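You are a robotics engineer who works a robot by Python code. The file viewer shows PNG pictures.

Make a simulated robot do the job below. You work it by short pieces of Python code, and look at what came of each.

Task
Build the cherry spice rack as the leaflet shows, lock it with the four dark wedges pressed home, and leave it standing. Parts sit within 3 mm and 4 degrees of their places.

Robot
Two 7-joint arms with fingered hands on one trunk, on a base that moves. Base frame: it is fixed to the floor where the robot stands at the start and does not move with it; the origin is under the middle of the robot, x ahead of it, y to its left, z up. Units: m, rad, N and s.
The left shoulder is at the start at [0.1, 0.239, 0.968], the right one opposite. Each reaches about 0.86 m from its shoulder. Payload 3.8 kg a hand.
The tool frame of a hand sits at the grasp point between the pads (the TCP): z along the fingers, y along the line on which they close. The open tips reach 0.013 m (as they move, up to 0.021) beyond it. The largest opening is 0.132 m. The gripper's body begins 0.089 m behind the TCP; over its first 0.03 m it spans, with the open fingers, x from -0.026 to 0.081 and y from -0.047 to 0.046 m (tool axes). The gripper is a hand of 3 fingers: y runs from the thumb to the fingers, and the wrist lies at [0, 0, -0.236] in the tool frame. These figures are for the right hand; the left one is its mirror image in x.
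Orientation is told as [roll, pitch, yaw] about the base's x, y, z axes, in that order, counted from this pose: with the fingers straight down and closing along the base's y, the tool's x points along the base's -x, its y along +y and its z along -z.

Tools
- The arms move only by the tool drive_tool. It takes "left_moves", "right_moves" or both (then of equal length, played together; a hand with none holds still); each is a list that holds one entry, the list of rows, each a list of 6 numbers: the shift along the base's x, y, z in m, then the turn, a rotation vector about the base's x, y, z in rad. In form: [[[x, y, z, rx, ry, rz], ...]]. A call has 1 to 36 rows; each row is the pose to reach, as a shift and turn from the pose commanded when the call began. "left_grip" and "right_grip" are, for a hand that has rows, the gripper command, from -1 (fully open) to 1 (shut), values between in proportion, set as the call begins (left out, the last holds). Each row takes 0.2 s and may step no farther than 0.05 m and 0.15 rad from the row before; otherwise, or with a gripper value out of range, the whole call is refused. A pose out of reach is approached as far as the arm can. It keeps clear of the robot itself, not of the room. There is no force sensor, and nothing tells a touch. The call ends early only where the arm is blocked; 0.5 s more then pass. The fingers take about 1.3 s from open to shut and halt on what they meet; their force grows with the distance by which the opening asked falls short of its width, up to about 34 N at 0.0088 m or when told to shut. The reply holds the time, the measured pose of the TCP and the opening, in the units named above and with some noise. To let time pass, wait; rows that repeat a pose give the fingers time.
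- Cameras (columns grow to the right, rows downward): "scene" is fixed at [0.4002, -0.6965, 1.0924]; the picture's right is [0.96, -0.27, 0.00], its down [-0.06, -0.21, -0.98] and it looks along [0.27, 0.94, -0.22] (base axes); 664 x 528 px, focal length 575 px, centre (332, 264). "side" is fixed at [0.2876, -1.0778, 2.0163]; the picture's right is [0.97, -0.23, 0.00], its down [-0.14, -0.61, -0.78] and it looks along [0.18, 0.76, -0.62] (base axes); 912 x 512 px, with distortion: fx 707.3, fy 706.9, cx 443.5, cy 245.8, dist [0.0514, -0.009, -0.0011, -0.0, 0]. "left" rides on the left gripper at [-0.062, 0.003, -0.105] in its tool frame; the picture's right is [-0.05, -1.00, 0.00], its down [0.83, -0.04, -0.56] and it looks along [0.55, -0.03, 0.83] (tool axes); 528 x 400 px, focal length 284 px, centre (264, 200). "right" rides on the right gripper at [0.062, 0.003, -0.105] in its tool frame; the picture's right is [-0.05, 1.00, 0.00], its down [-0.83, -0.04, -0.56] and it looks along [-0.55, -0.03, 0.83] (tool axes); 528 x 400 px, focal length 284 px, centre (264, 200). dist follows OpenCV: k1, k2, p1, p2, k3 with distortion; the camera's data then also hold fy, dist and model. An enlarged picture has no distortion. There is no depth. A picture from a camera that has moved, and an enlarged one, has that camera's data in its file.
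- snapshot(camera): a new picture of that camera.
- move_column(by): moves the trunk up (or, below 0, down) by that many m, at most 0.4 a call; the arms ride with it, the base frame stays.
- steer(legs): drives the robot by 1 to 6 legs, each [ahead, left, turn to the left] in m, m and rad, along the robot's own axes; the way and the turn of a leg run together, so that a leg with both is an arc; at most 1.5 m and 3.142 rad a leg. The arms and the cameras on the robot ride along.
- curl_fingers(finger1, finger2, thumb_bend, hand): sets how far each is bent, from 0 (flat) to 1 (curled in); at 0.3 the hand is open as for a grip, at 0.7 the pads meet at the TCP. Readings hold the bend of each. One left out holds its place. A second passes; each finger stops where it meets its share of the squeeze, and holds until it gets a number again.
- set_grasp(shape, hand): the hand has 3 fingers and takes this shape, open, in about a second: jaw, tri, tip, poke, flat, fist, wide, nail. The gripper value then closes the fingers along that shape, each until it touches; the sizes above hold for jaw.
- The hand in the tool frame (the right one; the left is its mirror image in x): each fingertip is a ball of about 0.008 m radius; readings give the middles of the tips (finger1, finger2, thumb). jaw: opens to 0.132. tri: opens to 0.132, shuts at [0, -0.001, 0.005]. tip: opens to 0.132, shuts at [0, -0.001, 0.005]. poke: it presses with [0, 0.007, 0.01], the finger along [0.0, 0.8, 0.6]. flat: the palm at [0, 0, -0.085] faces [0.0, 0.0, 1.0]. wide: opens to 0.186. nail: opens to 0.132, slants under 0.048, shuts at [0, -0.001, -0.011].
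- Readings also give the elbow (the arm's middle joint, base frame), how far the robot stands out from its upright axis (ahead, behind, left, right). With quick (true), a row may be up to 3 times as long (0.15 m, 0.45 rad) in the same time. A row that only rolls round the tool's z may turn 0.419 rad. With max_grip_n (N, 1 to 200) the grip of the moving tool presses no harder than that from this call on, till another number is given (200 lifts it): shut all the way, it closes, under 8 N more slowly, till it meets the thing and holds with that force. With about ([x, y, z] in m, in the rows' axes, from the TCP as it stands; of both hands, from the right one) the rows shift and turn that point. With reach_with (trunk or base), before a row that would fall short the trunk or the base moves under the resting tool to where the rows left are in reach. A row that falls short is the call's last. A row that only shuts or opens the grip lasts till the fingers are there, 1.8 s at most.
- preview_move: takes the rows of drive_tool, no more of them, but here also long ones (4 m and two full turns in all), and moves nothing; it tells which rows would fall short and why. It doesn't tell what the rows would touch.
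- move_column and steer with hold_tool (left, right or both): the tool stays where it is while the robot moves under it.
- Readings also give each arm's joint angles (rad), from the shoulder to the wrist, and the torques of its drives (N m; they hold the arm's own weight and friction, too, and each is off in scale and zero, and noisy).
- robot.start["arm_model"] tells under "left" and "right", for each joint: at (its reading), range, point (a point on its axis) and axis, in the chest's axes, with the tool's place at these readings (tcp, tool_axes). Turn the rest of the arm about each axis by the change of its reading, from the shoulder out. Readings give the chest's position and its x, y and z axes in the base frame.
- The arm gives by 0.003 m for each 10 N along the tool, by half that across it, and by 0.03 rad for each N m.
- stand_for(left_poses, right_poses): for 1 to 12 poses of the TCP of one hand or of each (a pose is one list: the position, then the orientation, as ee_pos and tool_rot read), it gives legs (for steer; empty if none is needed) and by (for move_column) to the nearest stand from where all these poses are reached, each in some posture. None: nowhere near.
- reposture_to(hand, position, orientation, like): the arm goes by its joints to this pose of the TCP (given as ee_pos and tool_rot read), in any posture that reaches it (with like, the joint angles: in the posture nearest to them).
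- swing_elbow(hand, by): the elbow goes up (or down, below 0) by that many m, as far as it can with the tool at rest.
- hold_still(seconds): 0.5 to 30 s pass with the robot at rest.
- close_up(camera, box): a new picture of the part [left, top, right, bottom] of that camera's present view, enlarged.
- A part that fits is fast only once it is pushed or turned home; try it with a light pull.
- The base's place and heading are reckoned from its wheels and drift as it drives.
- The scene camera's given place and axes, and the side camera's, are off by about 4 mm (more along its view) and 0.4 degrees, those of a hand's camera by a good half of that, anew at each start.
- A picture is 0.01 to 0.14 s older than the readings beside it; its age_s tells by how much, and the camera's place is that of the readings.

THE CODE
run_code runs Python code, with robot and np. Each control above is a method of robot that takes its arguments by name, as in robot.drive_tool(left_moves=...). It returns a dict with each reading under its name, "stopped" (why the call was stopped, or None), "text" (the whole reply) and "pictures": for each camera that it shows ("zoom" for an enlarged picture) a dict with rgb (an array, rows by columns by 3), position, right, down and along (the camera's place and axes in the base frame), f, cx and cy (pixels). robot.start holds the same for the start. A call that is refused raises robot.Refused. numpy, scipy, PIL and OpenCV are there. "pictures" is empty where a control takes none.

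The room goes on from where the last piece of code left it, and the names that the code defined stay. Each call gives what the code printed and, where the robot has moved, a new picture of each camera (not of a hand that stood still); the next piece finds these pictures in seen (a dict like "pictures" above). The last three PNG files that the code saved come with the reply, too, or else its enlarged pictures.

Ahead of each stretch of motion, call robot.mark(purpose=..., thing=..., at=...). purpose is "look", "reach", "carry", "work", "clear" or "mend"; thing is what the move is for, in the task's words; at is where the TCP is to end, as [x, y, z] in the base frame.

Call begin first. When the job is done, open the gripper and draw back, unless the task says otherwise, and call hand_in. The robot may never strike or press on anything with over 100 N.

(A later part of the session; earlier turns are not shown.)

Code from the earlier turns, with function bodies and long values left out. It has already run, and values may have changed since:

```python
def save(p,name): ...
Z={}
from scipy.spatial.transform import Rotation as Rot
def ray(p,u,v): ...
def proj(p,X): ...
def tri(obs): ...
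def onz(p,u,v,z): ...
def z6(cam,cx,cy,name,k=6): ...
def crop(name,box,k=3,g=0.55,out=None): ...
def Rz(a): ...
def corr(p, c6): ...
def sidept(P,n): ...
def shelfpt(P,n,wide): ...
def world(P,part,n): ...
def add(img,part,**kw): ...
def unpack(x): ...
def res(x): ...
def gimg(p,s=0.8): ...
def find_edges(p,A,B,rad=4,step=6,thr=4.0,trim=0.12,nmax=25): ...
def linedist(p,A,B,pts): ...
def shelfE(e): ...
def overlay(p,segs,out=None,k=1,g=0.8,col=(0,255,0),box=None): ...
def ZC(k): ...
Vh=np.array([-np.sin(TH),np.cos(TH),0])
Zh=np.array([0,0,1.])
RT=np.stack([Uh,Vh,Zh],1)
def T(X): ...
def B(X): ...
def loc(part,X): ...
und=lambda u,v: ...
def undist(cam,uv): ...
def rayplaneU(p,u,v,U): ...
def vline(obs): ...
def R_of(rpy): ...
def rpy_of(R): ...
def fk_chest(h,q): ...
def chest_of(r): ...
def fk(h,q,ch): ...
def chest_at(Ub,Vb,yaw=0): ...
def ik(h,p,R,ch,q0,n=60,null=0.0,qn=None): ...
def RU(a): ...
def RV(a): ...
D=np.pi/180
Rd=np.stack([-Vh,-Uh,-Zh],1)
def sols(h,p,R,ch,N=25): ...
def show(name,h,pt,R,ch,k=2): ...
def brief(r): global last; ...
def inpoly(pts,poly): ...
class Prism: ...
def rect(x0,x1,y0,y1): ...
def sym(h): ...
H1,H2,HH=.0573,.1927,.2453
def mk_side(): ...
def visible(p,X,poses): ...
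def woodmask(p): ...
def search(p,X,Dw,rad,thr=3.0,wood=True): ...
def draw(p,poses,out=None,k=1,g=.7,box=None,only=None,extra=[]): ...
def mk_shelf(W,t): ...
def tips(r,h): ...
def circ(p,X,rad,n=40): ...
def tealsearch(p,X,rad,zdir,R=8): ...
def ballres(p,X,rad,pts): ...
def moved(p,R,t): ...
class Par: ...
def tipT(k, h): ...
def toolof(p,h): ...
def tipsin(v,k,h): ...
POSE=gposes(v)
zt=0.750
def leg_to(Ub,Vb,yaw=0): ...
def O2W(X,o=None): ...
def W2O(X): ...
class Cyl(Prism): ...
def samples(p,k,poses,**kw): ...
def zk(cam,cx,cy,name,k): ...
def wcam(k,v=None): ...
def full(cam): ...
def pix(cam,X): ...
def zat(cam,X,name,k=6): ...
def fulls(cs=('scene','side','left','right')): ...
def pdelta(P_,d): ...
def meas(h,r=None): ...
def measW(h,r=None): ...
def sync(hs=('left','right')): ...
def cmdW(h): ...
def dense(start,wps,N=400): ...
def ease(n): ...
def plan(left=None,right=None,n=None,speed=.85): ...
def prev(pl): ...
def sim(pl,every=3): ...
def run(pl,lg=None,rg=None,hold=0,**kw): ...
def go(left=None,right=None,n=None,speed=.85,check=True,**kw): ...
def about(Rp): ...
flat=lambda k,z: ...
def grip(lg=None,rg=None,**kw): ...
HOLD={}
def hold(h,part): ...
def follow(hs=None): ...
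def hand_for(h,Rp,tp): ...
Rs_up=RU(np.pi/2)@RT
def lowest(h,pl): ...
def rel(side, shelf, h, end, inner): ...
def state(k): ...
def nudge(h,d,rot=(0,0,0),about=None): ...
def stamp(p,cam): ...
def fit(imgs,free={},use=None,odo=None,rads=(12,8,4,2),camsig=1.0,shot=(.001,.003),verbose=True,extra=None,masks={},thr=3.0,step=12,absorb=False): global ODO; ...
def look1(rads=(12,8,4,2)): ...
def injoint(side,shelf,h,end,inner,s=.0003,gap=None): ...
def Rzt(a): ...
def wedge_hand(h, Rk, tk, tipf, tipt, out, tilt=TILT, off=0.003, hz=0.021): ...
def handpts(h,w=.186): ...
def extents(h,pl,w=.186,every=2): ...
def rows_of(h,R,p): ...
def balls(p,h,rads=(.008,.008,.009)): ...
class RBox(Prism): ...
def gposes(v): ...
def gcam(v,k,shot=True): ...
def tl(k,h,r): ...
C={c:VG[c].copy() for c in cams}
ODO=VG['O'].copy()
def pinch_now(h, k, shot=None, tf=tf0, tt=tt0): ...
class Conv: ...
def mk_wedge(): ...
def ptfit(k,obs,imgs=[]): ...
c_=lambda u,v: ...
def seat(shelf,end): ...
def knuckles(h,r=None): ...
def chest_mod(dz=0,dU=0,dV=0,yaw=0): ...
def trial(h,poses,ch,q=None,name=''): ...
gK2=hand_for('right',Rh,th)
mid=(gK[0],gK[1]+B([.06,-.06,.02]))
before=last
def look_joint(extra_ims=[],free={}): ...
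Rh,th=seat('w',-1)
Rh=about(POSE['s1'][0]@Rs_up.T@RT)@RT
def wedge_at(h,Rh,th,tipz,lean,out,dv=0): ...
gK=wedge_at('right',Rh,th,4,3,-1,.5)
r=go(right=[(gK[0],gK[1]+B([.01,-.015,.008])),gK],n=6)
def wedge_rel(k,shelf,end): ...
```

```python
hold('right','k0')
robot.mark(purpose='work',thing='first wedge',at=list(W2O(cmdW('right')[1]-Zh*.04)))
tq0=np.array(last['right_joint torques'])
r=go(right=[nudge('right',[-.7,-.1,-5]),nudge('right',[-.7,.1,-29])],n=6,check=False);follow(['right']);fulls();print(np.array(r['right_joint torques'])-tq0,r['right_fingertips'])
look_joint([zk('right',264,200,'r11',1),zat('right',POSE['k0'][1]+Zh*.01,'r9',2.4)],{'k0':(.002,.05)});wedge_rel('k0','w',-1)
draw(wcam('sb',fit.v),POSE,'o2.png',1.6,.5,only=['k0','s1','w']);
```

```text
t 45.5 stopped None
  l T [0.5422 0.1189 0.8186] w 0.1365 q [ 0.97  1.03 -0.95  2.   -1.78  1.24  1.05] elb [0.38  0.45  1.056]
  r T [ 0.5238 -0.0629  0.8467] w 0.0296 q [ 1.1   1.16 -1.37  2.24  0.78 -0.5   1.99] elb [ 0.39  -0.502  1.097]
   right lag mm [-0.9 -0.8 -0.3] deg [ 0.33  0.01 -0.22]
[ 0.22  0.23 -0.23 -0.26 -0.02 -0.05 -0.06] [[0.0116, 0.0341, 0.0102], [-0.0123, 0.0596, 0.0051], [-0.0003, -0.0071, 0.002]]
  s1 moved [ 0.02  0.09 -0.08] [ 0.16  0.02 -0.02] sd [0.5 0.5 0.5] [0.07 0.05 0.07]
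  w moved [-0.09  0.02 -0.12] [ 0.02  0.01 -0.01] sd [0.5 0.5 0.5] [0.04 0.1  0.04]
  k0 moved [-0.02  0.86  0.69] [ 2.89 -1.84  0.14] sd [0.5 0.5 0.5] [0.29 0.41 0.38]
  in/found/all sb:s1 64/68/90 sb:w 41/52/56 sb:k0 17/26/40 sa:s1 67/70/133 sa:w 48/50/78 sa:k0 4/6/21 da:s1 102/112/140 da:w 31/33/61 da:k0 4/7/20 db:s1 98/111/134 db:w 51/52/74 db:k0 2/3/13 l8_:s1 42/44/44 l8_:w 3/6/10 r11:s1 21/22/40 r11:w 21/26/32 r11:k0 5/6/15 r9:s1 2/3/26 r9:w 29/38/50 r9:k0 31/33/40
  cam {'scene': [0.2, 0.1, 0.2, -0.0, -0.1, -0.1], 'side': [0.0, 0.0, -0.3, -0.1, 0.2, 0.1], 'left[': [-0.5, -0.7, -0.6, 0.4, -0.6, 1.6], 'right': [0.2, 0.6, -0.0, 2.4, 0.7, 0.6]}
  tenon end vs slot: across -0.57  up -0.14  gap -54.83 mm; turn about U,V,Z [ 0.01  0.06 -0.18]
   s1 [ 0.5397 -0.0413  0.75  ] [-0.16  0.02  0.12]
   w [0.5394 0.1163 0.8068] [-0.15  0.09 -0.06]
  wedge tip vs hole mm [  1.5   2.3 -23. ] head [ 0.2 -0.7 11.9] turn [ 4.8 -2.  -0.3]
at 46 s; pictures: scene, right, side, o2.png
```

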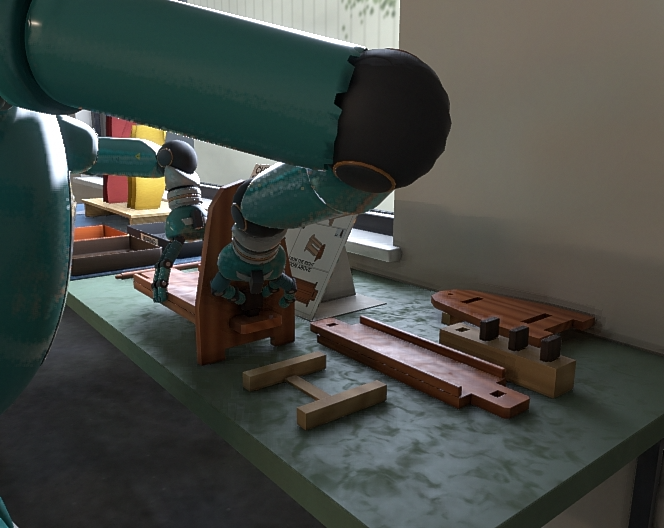

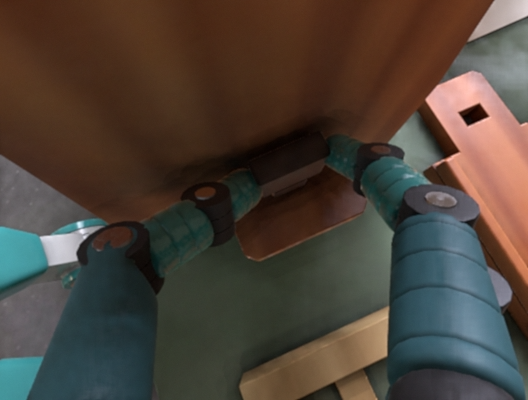

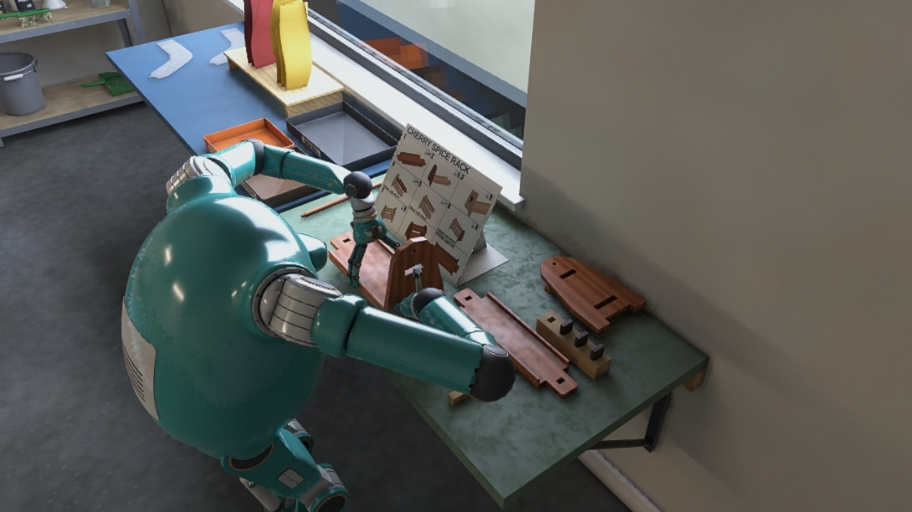

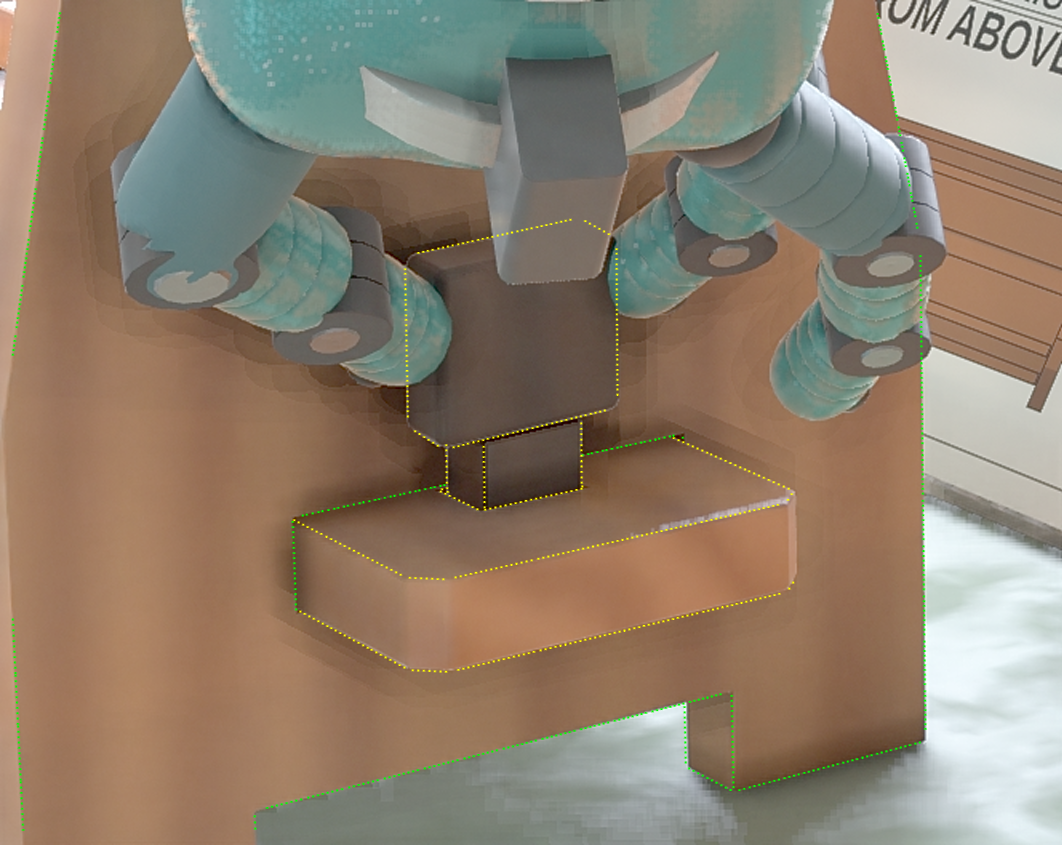

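```python
def force(h,t0,r=None):
    r=r or last;p,R,pts,ax=fk(h,r[h+'_joint angles'],chest_of(r));J=np.cross(ax,p-pts)
    F=np.linalg.lstsq(J,np.array(r[h+'_joint torques'])-t0,rcond=None)[0];print('  force by',h,'hand ~',T(F).round(1));return F
hold('right','k0');tq0=np.array(last['right_joint torques'])
r=go(right=[nudge('right',[0,.3,-15])],n=5,check=False);force('right',tq0);fulls();print(r['right_fingertips'])
POSE['k0']=seat('w',-1)
look_joint([zk('right',264,200,'r11',1),zat('right',POSE['k0'][1]+Zh*.01,'r9',2.4)],{'k0':(.002,.05)});wedge_rel('k0','w',-1)
crop('sb',[130,130,534,450],2.5,.5,'o2.png');
```

```text
t 47.0 stopped None
  l T [0.5405 0.1232 0.8166] w 0.1366 q [ 0.97  1.04 -0.95  1.99 -1.77  1.24  1.02] elb [0.377 0.451 1.061]
  r T [ 0.5278 -0.0679  0.8327] w 0.0309 q [ 1.08  1.14 -1.38  2.21  0.77 -0.48  1.96] elb [ 0.384 -0.5    1.09 ]
   right lag mm [ 3.1 -6.1  0.7] deg [-0.06 -0.05 -0.26]
  force by right hand ~ [-6.5  8.1 -0.4]
[[0.012, 0.0157, 0.0063], [-0.0123, 0.0596, 0.0051], [0.0002, -0.029, 0.0073]]
  s1 moved [-2.44  1.61  0.33] [ 1.02  0.48 -1.46] sd [0.5 0.6 0.5] [0.14 0.09 0.17]
  w moved [-0.99  3.45  0.16] [-0.14  0.39 -0.1 ] sd [0.5 0.6 0.5] [0.06 0.17 0.06]
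  k0 moved [2.19 0.04 2.38] [ 1.66 -2.64  0.16] sd [0.6 0.7 0.5] [1.26 1.27 1.54]
  in/found/all sb:s1 18/24/71 sb:w 18/25/49 sb:k0 6/8/41 sa:s1 13/24/131 sa:w 20/30/73 sa:k0 3/5/23 da:s1 12/22/141 da:w 17/24/57 da:k0 5/7/18 db:s1 10/21/134 db:w 33/43/74 db:k0 3/5/11 l8_:s1 7/8/43 l8_:w 3/3/10 r11:s1 6/9/37 r11:w 7/14/31 r9:s1 4/4/24 r9:w 5/6/42 r9:k0 4/4/38
  cam {'scene': [1.3, 0.3, 0.1, -0.2, 1.1, -0.1], 'side': [-0.7, 0.0, -0.0, -0.1, -1.2, 0.0], 'left[': [-0.0, 0.6, -0.2, -1.5, -0.3, -0.9], 'right': [-1.5, 0.1, -0.0, 0.1, -2.0, 1.1]}
  tenon end vs slot: across 1.20  up 1.00  gap -51.94 mm; turn about U,V,Z [-1.14 -0.02  1.19]
   s1 [ 0.5372 -0.0397  0.7504] [ 0.85  0.5  -1.34]
   w [0.5384 0.1198 0.8069] [-0.29  0.48 -0.15]
  wedge tip vs hole mm [  5.2  -2.3 -33.1] head [ 3.4 -3.4  1.8] turn [ 1.8 -3.   0.3]
at 47 s; pictures: scene, right, left, side, o2.png
```

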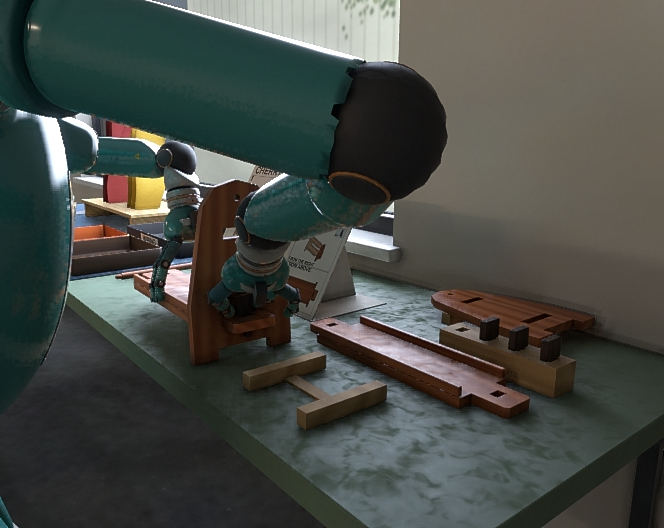

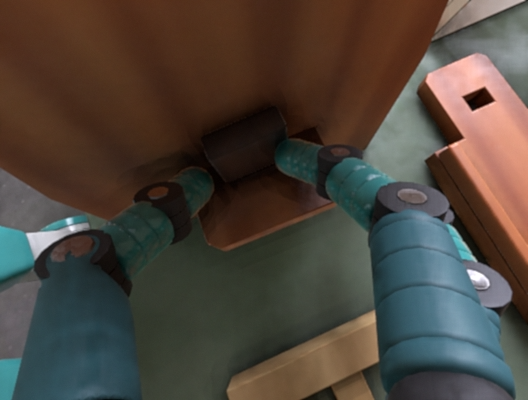

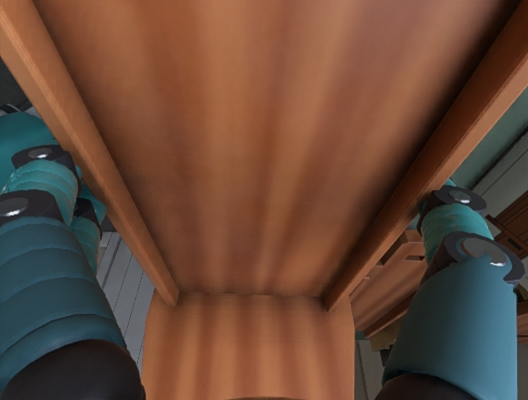

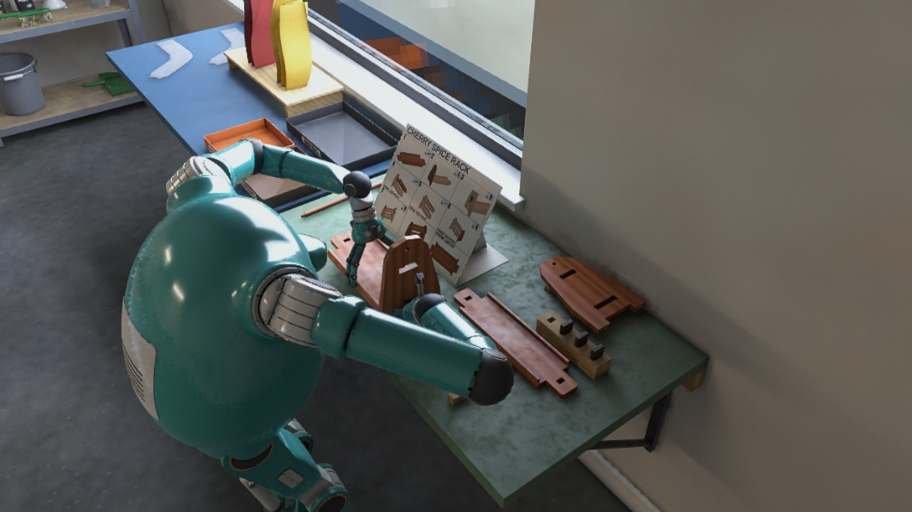

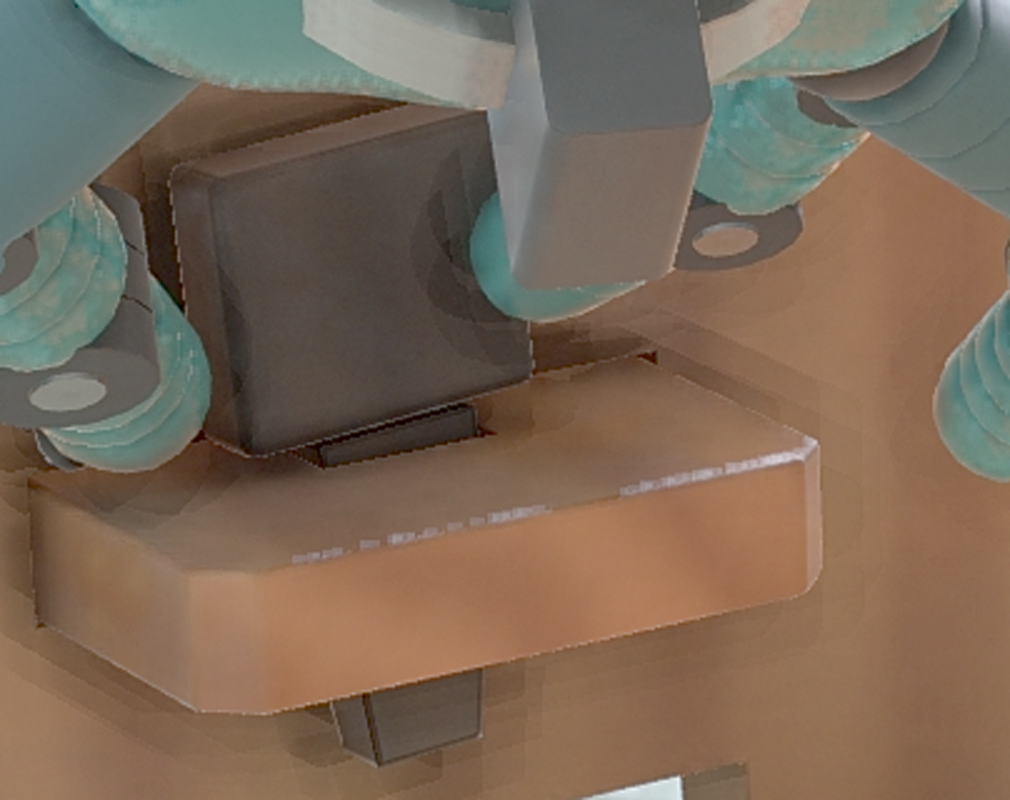

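```python
robot.mark(purpose='mend',thing='first wedge: let go, to press it home from above',at=list(W2O(B([.52,-.085,.87]))))
r=robot.curl_fingers(finger1=0.58,thumb_bend=0.56,hand='right');print(r['right_fingertips'],r['right_bend']);last=r
del HOLD['right']
Rp=RU(35*D)@Rz(np.pi)@Rd
r=go(right=[nudge('right',[0,-14,2]),(Rp,B([.508,-.082,.872]))],n=5);fulls();print(r['right_fingertips'],r['right_bend'])
follow();POSE['s1']=(Rs_up,B([.535,-.040,zt]));POSE['k0']=seat('w',-1)
slot=POSE['s1'][1]+POSE['s1'][0]@[0,H1,0]
ims=[zat('scene',slot+Zh*.06,'sa',2.5),zat('side',POSE['s1'][1]+Zh*.18,'da',4),zat('side',POSE['w'][1]+Vh*.05,'db',4),zk('left',255,330,'l8_',1.5),zk('right',264,200,'r11',1)]
fit(ims,{'s1':(.006,.05),'w':(.006,.05)},use=['s1','w'],rads=(24,16,10,6,3),extra=injoint('s1','w',H1,-1,-1))
POSE['k0']=seat('w',-1);POSE['k0']=(POSE['k0'][0],POSE['k0'][1]+Zh*.003)
look_joint([zk('right',264,200,'r11',1),zat('right',POSE['k0'][1]+Zh*.01,'r9',2.4)],{'k0':(.002,.05)});wedge_rel('k0','w',-1)
draw(wcam('r9',fit.v),POSE,'o1.png',1.6,.6,only=['k0','w','s1']);draw(wcam('sb',fit.v),POSE,'o2.png',1.6,.5,only=['k0','s1','w']);
```

```text
[[0.0123, 0.0274, 0.0068], [-0.0123, 0.0596, 0.0051], [0.0, -0.0475, 0.0062]] [0.58, 0.39, 0.44]
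5 rows: every row is in reach
t 49.8 stopped None
  l T [0.5421 0.1185 0.8177] w 0.1364 q [ 0.97  1.03 -0.95  1.99 -1.78  1.24  1.05] elb [0.376 0.449 1.058]
  r T [ 0.5087 -0.0837  0.8727] w 0.0776 q [ 1.59  1.18 -1.71  2.17  1.62 -0.53  1.2 ] elb [ 0.428 -0.472  1.201]
   right lag mm [-1.1 -2.   0.9] deg [0.18 0.09 0.01]
[[0.012, 0.0283, 0.0049], [-0.0123, 0.0596, 0.0051], [0.0004, -0.062, 0.0052]] [0.57, 0.39, 0.46]
  s1 moved [ 1.39 -0.93  0.45] [ 0.03  0.06 -1.05] sd [0.6 0.7 0.6] [0.15 0.12 0.21]
  w moved [-0.75 -0.27  1.3 ] [ 0.28 -0.03 -0.86] sd [0.6 0.7 0.6] [0.08 0.22 0.11]
  in/found/all sa:s1 77/81/155 sa:w 41/45/64 da:s1 51/55/125 da:w 28/32/86 db:s1 52/59/120 db:w 29/32/86 l8_:s1 27/28/33 r11:s1 29/31/35 r11:w 13/20/26
  cam {'scene': [0.1, -0.0, -0.0, 0.1, 0.1, 0.0], 'side': [0.1, -0.0, -0.0, -0.0, 0.1, -0.0], 'left[': [-0.5, -0.7, -0.1, 1.5, -1.1, 0.7], 'right': [-0.1, -0.2, -0.2, 1.0, 0.6, -0.1]}
  s1 moved [ 0.12  0.24 -0.05] [ 0.06 -0.01 -0.1 ] sd [0.5 0.5 0.5] [0.07 0.06 0.09]
  w moved [ 0.11  0.26 -0.11] [-0.05  0.04  0.02] sd [0.5 0.5 0.5] [0.04 0.1  0.05]
  k0 moved [ 0.08  0.05 -1.6 ] [-0.05  0.41 -0.1 ] sd [0.5 0.5 0.5] [0.51 0.38 0.53]
  in/found/all sb:s1 52/55/79 sb:w 41/48/54 sb:k0 25/30/43 sa:s1 63/64/131 sa:w 46/49/78 sa:k0 4/4/23 da:s1 73/82/140 da:w 24/25/62 db:s1 74/84/135 db:w 44/46/74 l8_:s1 37/37/44 l8_:w 2/6/10 r11:s1 30/31/35 r11:w 16/20/26 r11:k0 6/7/11 r9:s1 20/22/26 r9:w 25/36/49 r9:k0 17/21/29
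  cam {'scene': [0.2, -0.0, -0.1, 0.1, 0.1, 0.1], 'side': [0.1, -0.1, -0.1, -0.1, 0.2, -0.0], 'left[': [-0.4, -0.9, -0.3, 1.5, -0.7, 1.4], 'right': [0.1, -0.2, -0.4, 2.0, 1.8, -0.6]}
  tenon end vs slot: across 0.30  up 0.61  gap -54.62 mm; turn about U,V,Z [-0.48  0.09  0.4 ]
   s1 [ 0.5365 -0.0407  0.7504] [ 0.08  0.04 -1.16]
   w [0.5386 0.1169 0.8068] [-0.4   0.13 -0.76]
  wedge tip vs hole mm [ -0.3  -0.2 -33.6] head [-0.1 -0.2  1.4] turn [-0.   0.4 -0.1]
at 50 s; pictures: scene, right, left, side, o1.png, o2.png
```

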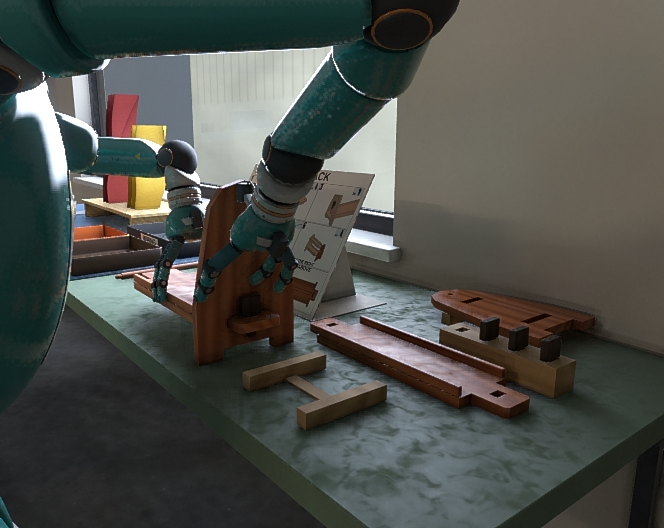

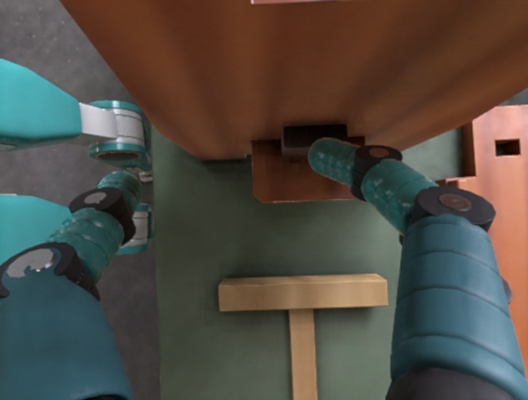

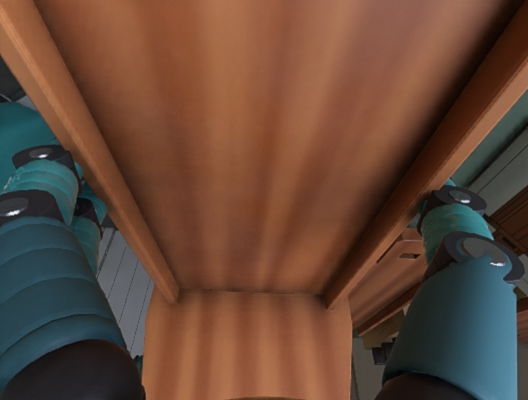

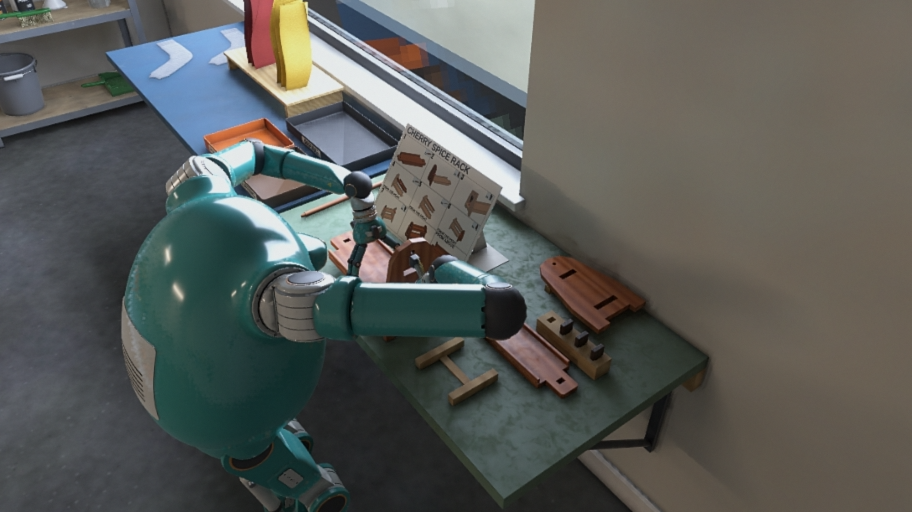

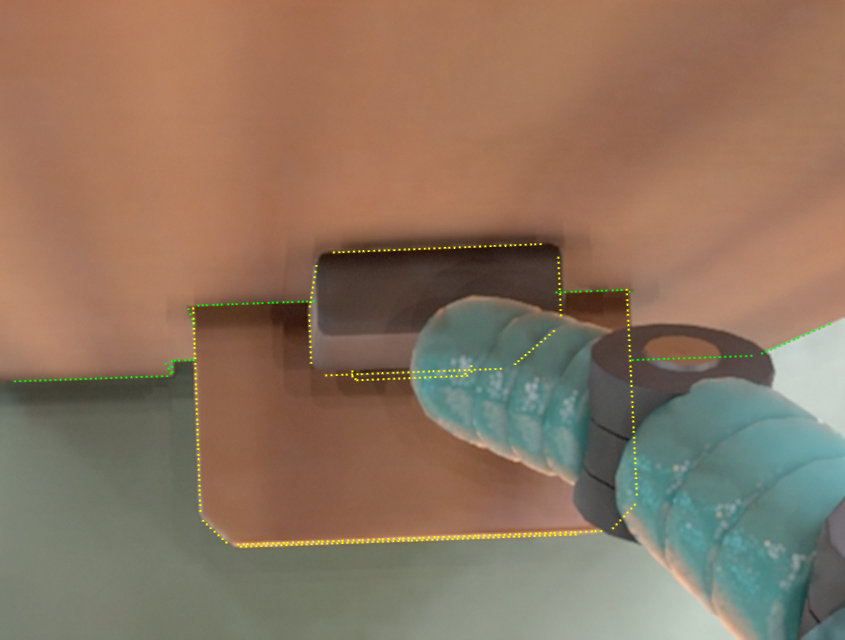

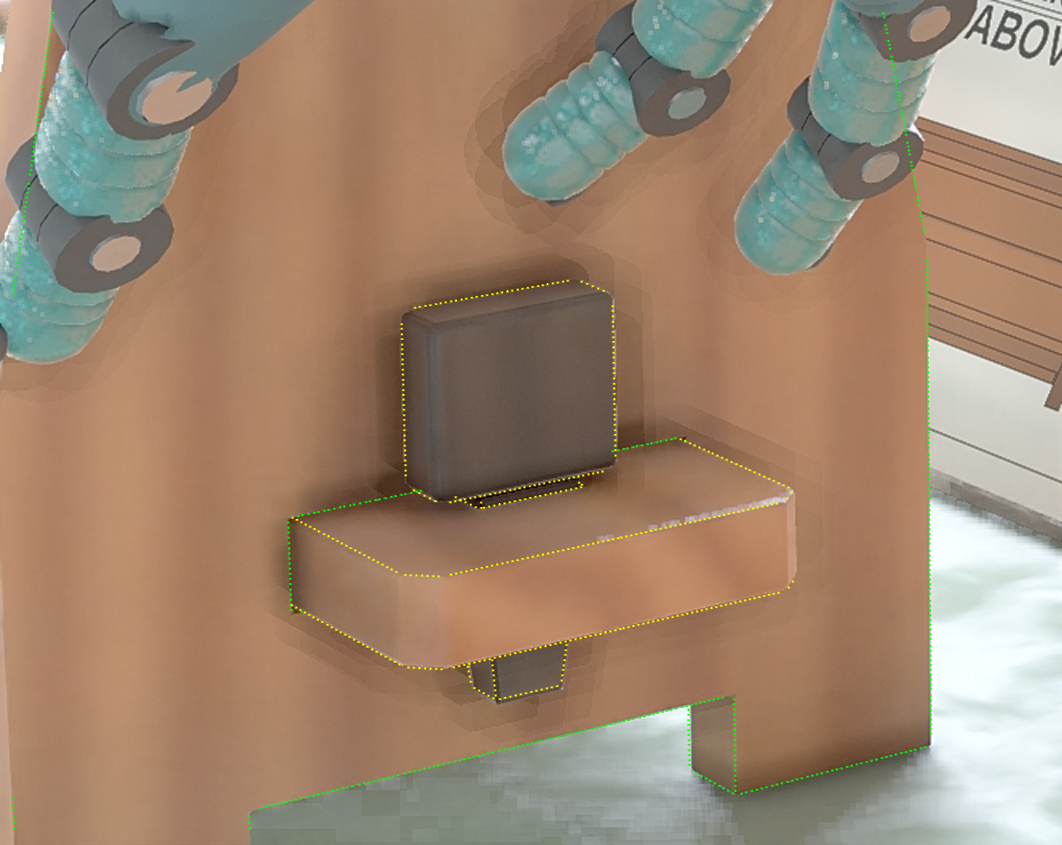

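```python
def actual(h,shot):
    p=wcam(shot);q=corr(Z[shot],C[h]);B0=np.stack([q['right'],q['down'],q['along']],1);B1=np.stack([p['right'],p['down'],p['along']],1)
    R,t=toolof(Z[shot],h);Q=B1@B0.T;return Q@R,p['position']+Q@(t-q['position'])
Ra,ta=actual('right','r9');tip=ta+Ra@[.012,.028,.005]
Rk_,tk_=POSE['k0'];goal=tk_+Rk_@[0,-.0024,.030+.008];d=T(goal-tip)*1e3;print(d)
robot.mark(purpose='work',thing='first wedge, pressed home',at=list(W2O(cmdW('right')[1]+goal-tip)))
r=go(right=[nudge('right',d+[0,-1,8]),nudge('right',d+[0,0,1])],n=4,check=False);tq0=np.array(r['right_joint torques'])
r=go(right=[nudge('right',[0,0,-7])],n=4,check=False);force('right',tq0);fulls();print(r['right_fingertips'])
look_joint([zk('right',264,200,'r11',1),zat('right',POSE['k0'][1]+Zh*.01,'r9',2.4)],{'k0':(.002,.05)});wedge_rel('k0','w',-1)
crop('r9',[0,0,528,400],1.6,.6,'o1.png');crop('sb',[130,100,534,450],2.5,.5,'o2.png');
```

```text
[  1.7774  13.1639 -20.793 ]
t 51.1 stopped None
  l T [0.5419 0.1185 0.8178] w 0.1364 q [ 0.97  1.03 -0.95  1.99 -1.78  1.24  1.05] elb [0.376 0.449 1.058]
  r T [ 0.51   -0.0696  0.8531] w 0.0766 q [ 1.56  1.11 -1.72  2.13  1.54 -0.51  1.26] elb [ 0.438 -0.46   1.187]
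   right lag mm [-1.5 -1.1  1.1] deg [ 0.29 -0.14  0.08]
t 52.4 stopped None
  l T [0.5416 0.1189 0.8181] w 0.1363 q [ 0.97  1.03 -0.95  1.99 -1.78  1.24  1.05] elb [0.38  0.447 1.06 ]
  r T [ 0.5102 -0.0698  0.853 ] w 0.0772 q [ 1.56  1.12 -1.72  2.13  1.51 -0.49  1.27] elb [ 0.438 -0.463  1.184]
   right lag mm [-1.3 -1.3  8. ] deg [ 0.76 -0.84 -0.08]
  force by right hand ~ [ 1.  -0.1 -7.6]
[[0.012, 0.0283, 0.0049], [-0.0123, 0.0596, 0.0051], [0.0004, -0.062, 0.0052]]
  s1 moved [ 0.09 -0.11  0.03] [-0.55  0.04  0.35] sd [0.5 0.5 0.5] [0.07 0.06 0.08]
  w moved [-0.5   0.76 -0.24] [ 0.05 -0.02  0.28] sd [0.5 0.5 0.5] [0.04 0.1  0.05]
  k0 moved [ 0.42  1.09 -1.71] [ 0.05 -0.44 -1.45] sd [0.5 0.5 0.5] [0.53 0.32 0.65]
  in/found/all sb:s1 54/58/82 sb:w 41/47/55 sb:k0 30/35/43 sa:s1 68/70/129 sa:w 48/49/77 sa:k0 4/6/24 da:s1 70/79/140 da:w 22/24/61 db:s1 68/78/135 db:w 44/46/74 l8_:s1 36/36/44 l8_:w 3/7/10 r11:s1 31/31/36 r11:w 13/17/22 r11:k0 6/9/12 r9:s1 10/15/23 r9:w 27/30/39 r9:k0 14/21/32
  cam {'scene': [0.0, -0.1, -0.1, 0.1, -0.0, -0.0], 'side': [-0.0, -0.0, -0.2, -0.0, 0.0, 0.1], 'left[': [0.1, 0.2, -0.2, -0.8, 0.3, -0.1], 'right': [0.4, -0.3, 0.6, 1.6, 1.0, -1.4]}
  tenon end vs slot: across 0.37  up -0.31  gap -54.31 mm; turn about U,V,Z [0.13 0.03 0.32]
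   s1 [ 0.5366 -0.0408  0.7504] [-0.47  0.08 -0.8 ]
   w [0.5381 0.1176 0.8066] [-0.34  0.11 -0.48]
  wedge tip vs hole mm [  0.    0.1 -34.9] head [-0.   0.1  0.1] turn [ 0.  -0.  -1.8]
at 52 s; pictures: scene, right, side, o1.png, o2.png
```

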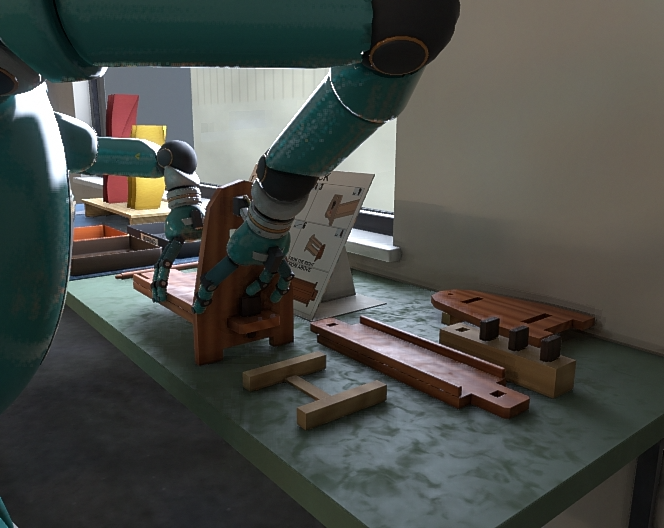

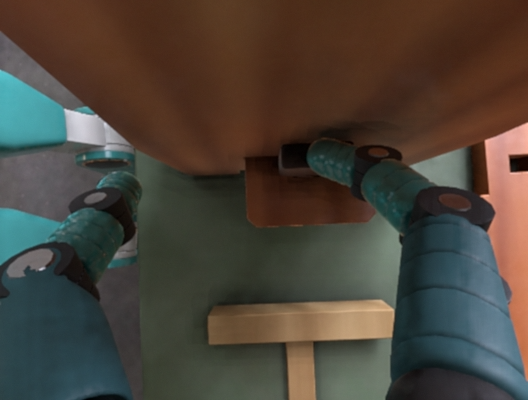

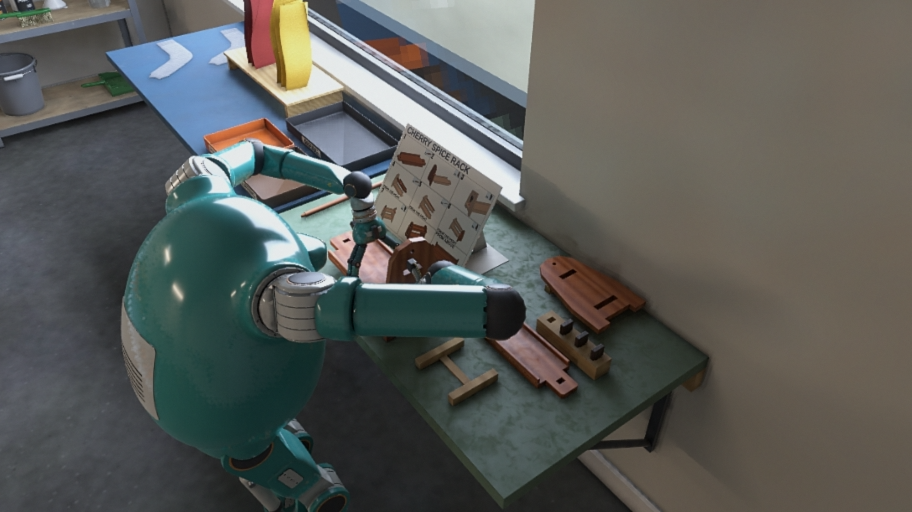

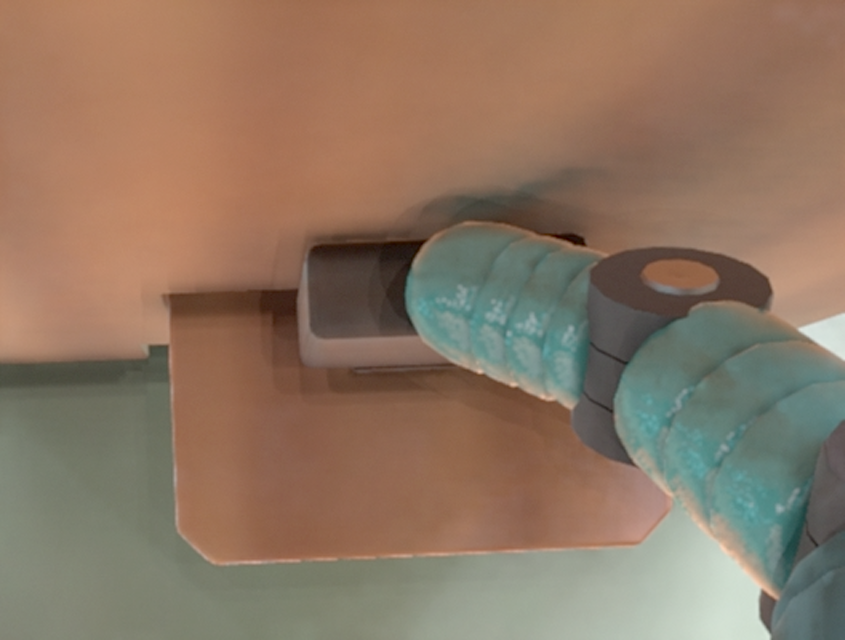

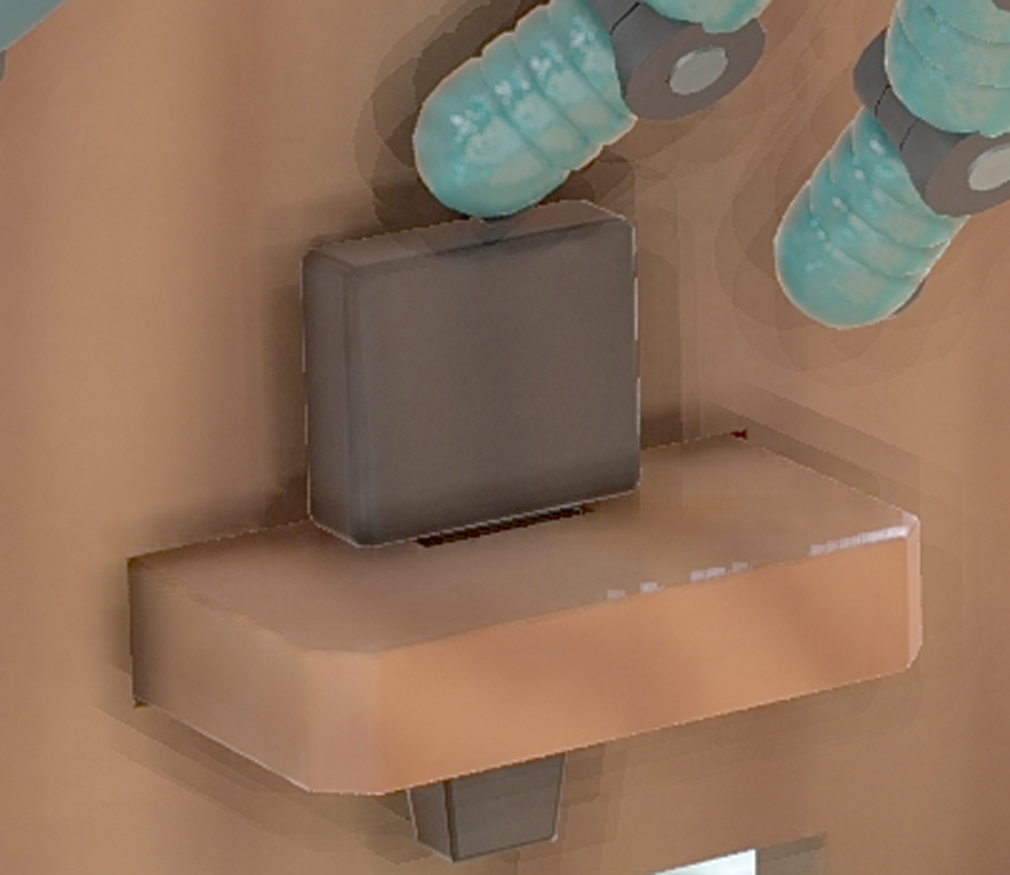

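```python
robot.mark(purpose='clear',thing='first wedge',at=list(W2O(cmdW('right')[1]+B([.03,-.06,.04]))))
r=go(right=[nudge('right',[0,-2,14]),nudge('right',[30,-55,45],[-6,0,0])],n=5,check=False);fulls()
look_joint([zk('right',264,200,'r11',1),zat('right',POSE['k0'][1]+Zh*.01,'r9',3)],{'k0':(.002,.05)});wedge_rel('k0','w',-1)
crop('sb',[130,100,534,450],2.5,.5,'o2.png');
```

```text
t 54.0 stopped None
  l T [0.5417 0.1189 0.8181] w 0.1363 q [ 0.97  1.03 -0.96  1.99 -1.78  1.24  1.05] elb [0.377 0.447 1.061]
  r T [ 0.5421 -0.123   0.8909] w 0.0778 q [ 1.65  1.24 -1.68  2.08  1.8  -0.69  1.02] elb [ 0.418 -0.48   1.218]
   right lag mm [0.5 0.5 0.9] deg [0.16 0.2  0.17]
  s1 moved [ 0.77  0.42 -0.18] [ 0.2  -0.07  0.11] sd [0.5 0.5 0.4] [0.07 0.05 0.07]
  w moved [ 0.7  -0.   -0.28] [-0.07 -0.05  0.06] sd [0.5 0.5 0.5] [0.04 0.1  0.05]
  k0 moved [ 1.16  0.78 -1.1 ] [ 1.34 -0.78  1.24] sd [0.5 0.5 0.5] [0.28 0.26 0.41]
  in/found/all sb:s1 68/71/87 sb:w 39/45/53 sb:k0 22/29/38 sa:s1 94/95/130 sa:w 42/47/77 sa:k0 4/6/20 da:s1 78/90/140 da:w 21/23/62 db:s1 75/88/135 db:w 41/44/74 l8_:s1 41/41/44 l8_:w 4/6/10 r11:s1 19/26/29 r11:w 21/22/27 r11:k0 5/7/11 r9:s1 24/24/25 r9:w 40/47/57 r9:k0 22/29/34
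  cam {'scene': [-0.0, -0.0, -0.1, 0.1, -0.1, 0.1], 'side': [-0.0, -0.0, -0.1, -0.1, -0.0, 0.0], 'left[': [0.2, 0.0, -0.4, -0.6, 0.8, 0.5], 'right': [-0.1, 0.1, 0.5, 0.1, 0.6, -1.1]}
  tenon end vs slot: across 0.49  up 0.01  gap -54.53 mm; turn about U,V,Z [-0.14  0.05  0.27]
   s1 [ 0.5374 -0.0404  0.7502] [-0.27  0.01 -0.7 ]
   w [0.5388 0.1176 0.8063] [-0.41  0.06 -0.42]
  wedge tip vs hole mm [  0.7   1.8 -36. ] head [ 0.3  0.9 -1. ] turn [ 1.4 -0.7 -0.7]
at 54 s; pictures: scene, right, side, o2.png
```

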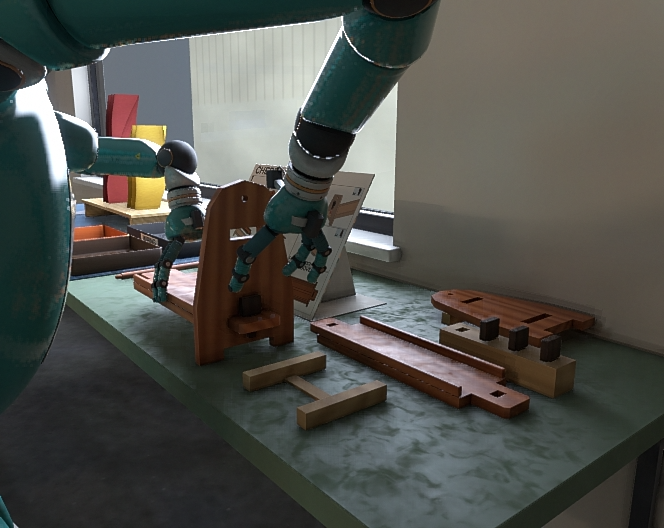

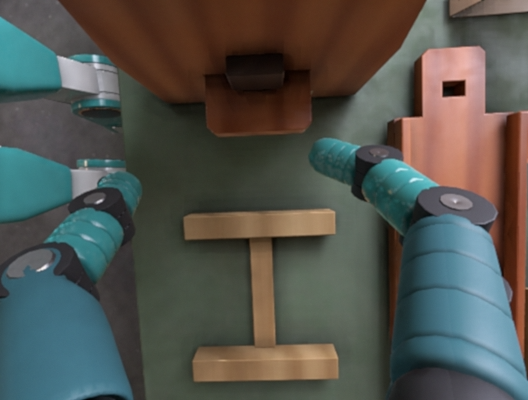

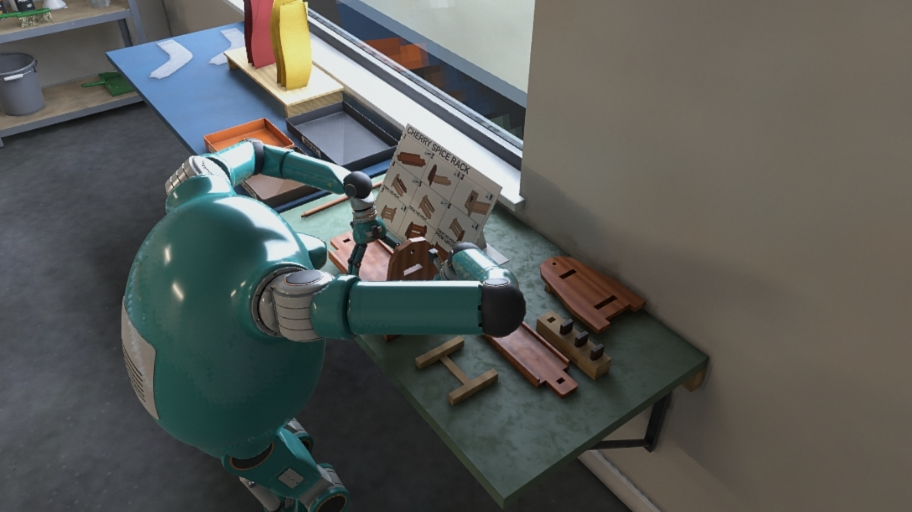

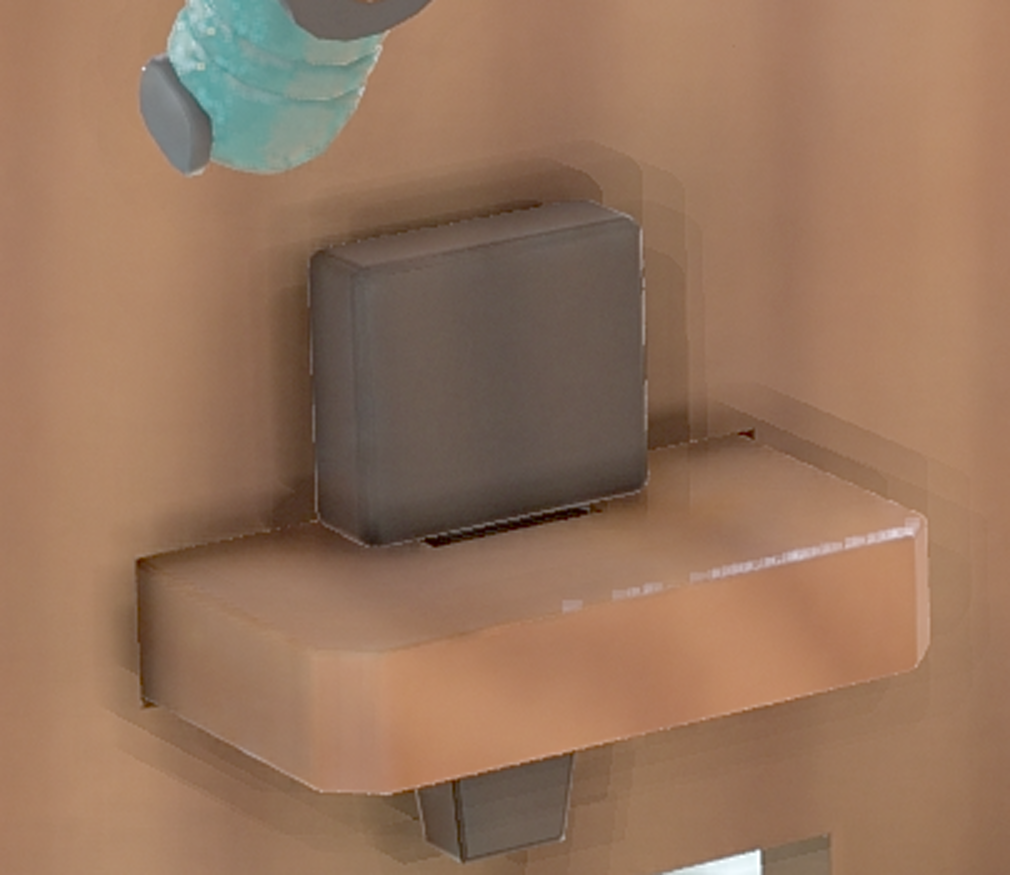

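```python
hold('left','w');POSE['k0']=seat('w',-1)
piv=POSE['s1'][1]+POSE['s1'][0]@[0,0,-.0075]
Rw_,tw_=POSE['w'];e=tw_+Rw_@[0,.2048,-.0075];ang=np.arcsin((e[2]-zt)/np.linalg.norm(e-piv))/D;print(ang)
Rn,tn=POSE['n'];RN=about(Rn)@RU(-10*D)@Rz(np.pi)@Rd;pN=tn+Rn@[0,-.01,0];pN[2]=zt+.019
robot.mark(purpose='carry',thing='lower shelf with first side, set down (left); upper shelf (right)',at=list(W2O(nudge('left',[0,0,0],[-ang,0,0],piv)[1])))
r=go(left=[nudge('left',[0,0,0],[-ang/2,0,0],piv),nudge('left',[0,0,0],[-ang+.1,0,0],piv)],right=[(RN,pN-RN[:,2]*.09-Vh*.12)],n=10,rg=-.35)
print(r['right_shape'],r['right_fingertips']);fulls()
Q=RU(-ang*D)
for k in['s1','k0']:POSE[k]=(Q@POSE[k][0],piv+Q@(POSE[k][1]-piv))
follow()
ims=[zat('scene',slot+Zh*.09,'sa',2.5),zat('side',POSE['s1'][1]+Zh*.15,'da',4),zat('side',POSE['w'][1]+Vh*.05,'db',4),zk('left',255,330,'l8_',1.5)]
fit(ims,{'s1':(.004,.05),'w':(.004,.05)},use=['s1','w'],rads=(24,16,10,6,3),extra=injoint('s1','w',H1,-1,-1))
look_joint();draw(wcam('sa',fit.v),POSE,'o2.png',1.6,.5,only=['s1','w']);
```

```text
7.586177116753349
10 rows: every row is in reach
t 56.6 stopped None
  l T [0.5434 0.127  0.7985] w 0.1364 q [ 0.86  1.07 -0.91  1.95 -1.7   1.1   0.89] elb [0.351 0.466 1.046]
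  r T [ 0.7022 -0.338   0.8592] w 0.1247 q [ 1.74  1.02 -1.84  1.35  1.71 -1.21  0.65] elb [ 0.463 -0.427  1.218]
   left lag mm [2.  0.8 0.1] deg [ 0.23  0.04 -0.08]
   right lag mm [-0.1  0.2  1.7] deg [-0.03  0.06 -0.04]
wide [[0.0119, 0.0711, 0.0042], [-0.0118, 0.0711, 0.0051], [-0.0002, -0.0723, 0.0036]]
  s1 moved [ 1.15 -0.05 -0.23] [-0.79  0.12  0.34] sd [0.6 0.7 0.6] [0.13 0.1  0.2 ]
  w moved [0.98 0.72 0.1 ] [ 0.12 -0.12  0.04] sd [0.6 0.8 0.6] [0.06 0.19 0.09]
  in/found/all sa:s1 135/145/155 sa:w 46/53/60 da:s1 74/76/138 da:w 31/34/80 db:s1 66/68/128 db:w 31/33/80 l8_:s1 28/30/33 l8_:w 3/3/6
  cam {'scene': [-0.1, 0.0, -0.1, -0.0, -0.1, 0.0], 'side': [-0.0, 0.1, 0.0, -0.1, -0.0, -0.0], 'left[': [0.5, 0.0, -0.2, -0.3, 0.9, -0.8]}
  s1 moved [ 0.15  0.22 -0.07] [ 0.02 -0.03 -0.08] sd [0.5 0.5 0.5] [0.09 0.06 0.09]
  w moved [ 0.31  0.43 -0.21] [-0.02 -0.01  0.07] sd [0.6 0.7 0.6] [0.04 0.09 0.06]
  in/found/all sb:s1 69/72/80 sb:w 41/43/50 sa:s1 107/117/131 sa:w 53/57/70 da:s1 74/81/140 da:w 20/20/65 db:s1 73/81/140 db:w 38/39/78 l8_:s1 35/37/44 l8_:w 3/4/10
  cam {'scene': [-0.0, 0.0, -0.1, -0.1, -0.1, -0.1], 'side': [-0.0, 0.1, -0.1, -0.1, -0.0, 0.1], 'left[': [0.6, -0.3, -0.4, -0.1, 1.1, -0.6]}
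  tenon end vs slot: across 0.52  up -0.74  gap -54.45 mm; turn about U,V,Z [ 0.82 -0.13  0.12]
   s1 [ 0.5387 -0.0401  0.7509] [-8.63  0.03 -0.44]
   w [0.5401 0.1248 0.7861] [-7.81 -0.1  -0.33]
at 57 s; pictures: scene, right, left, side, o2.png
```

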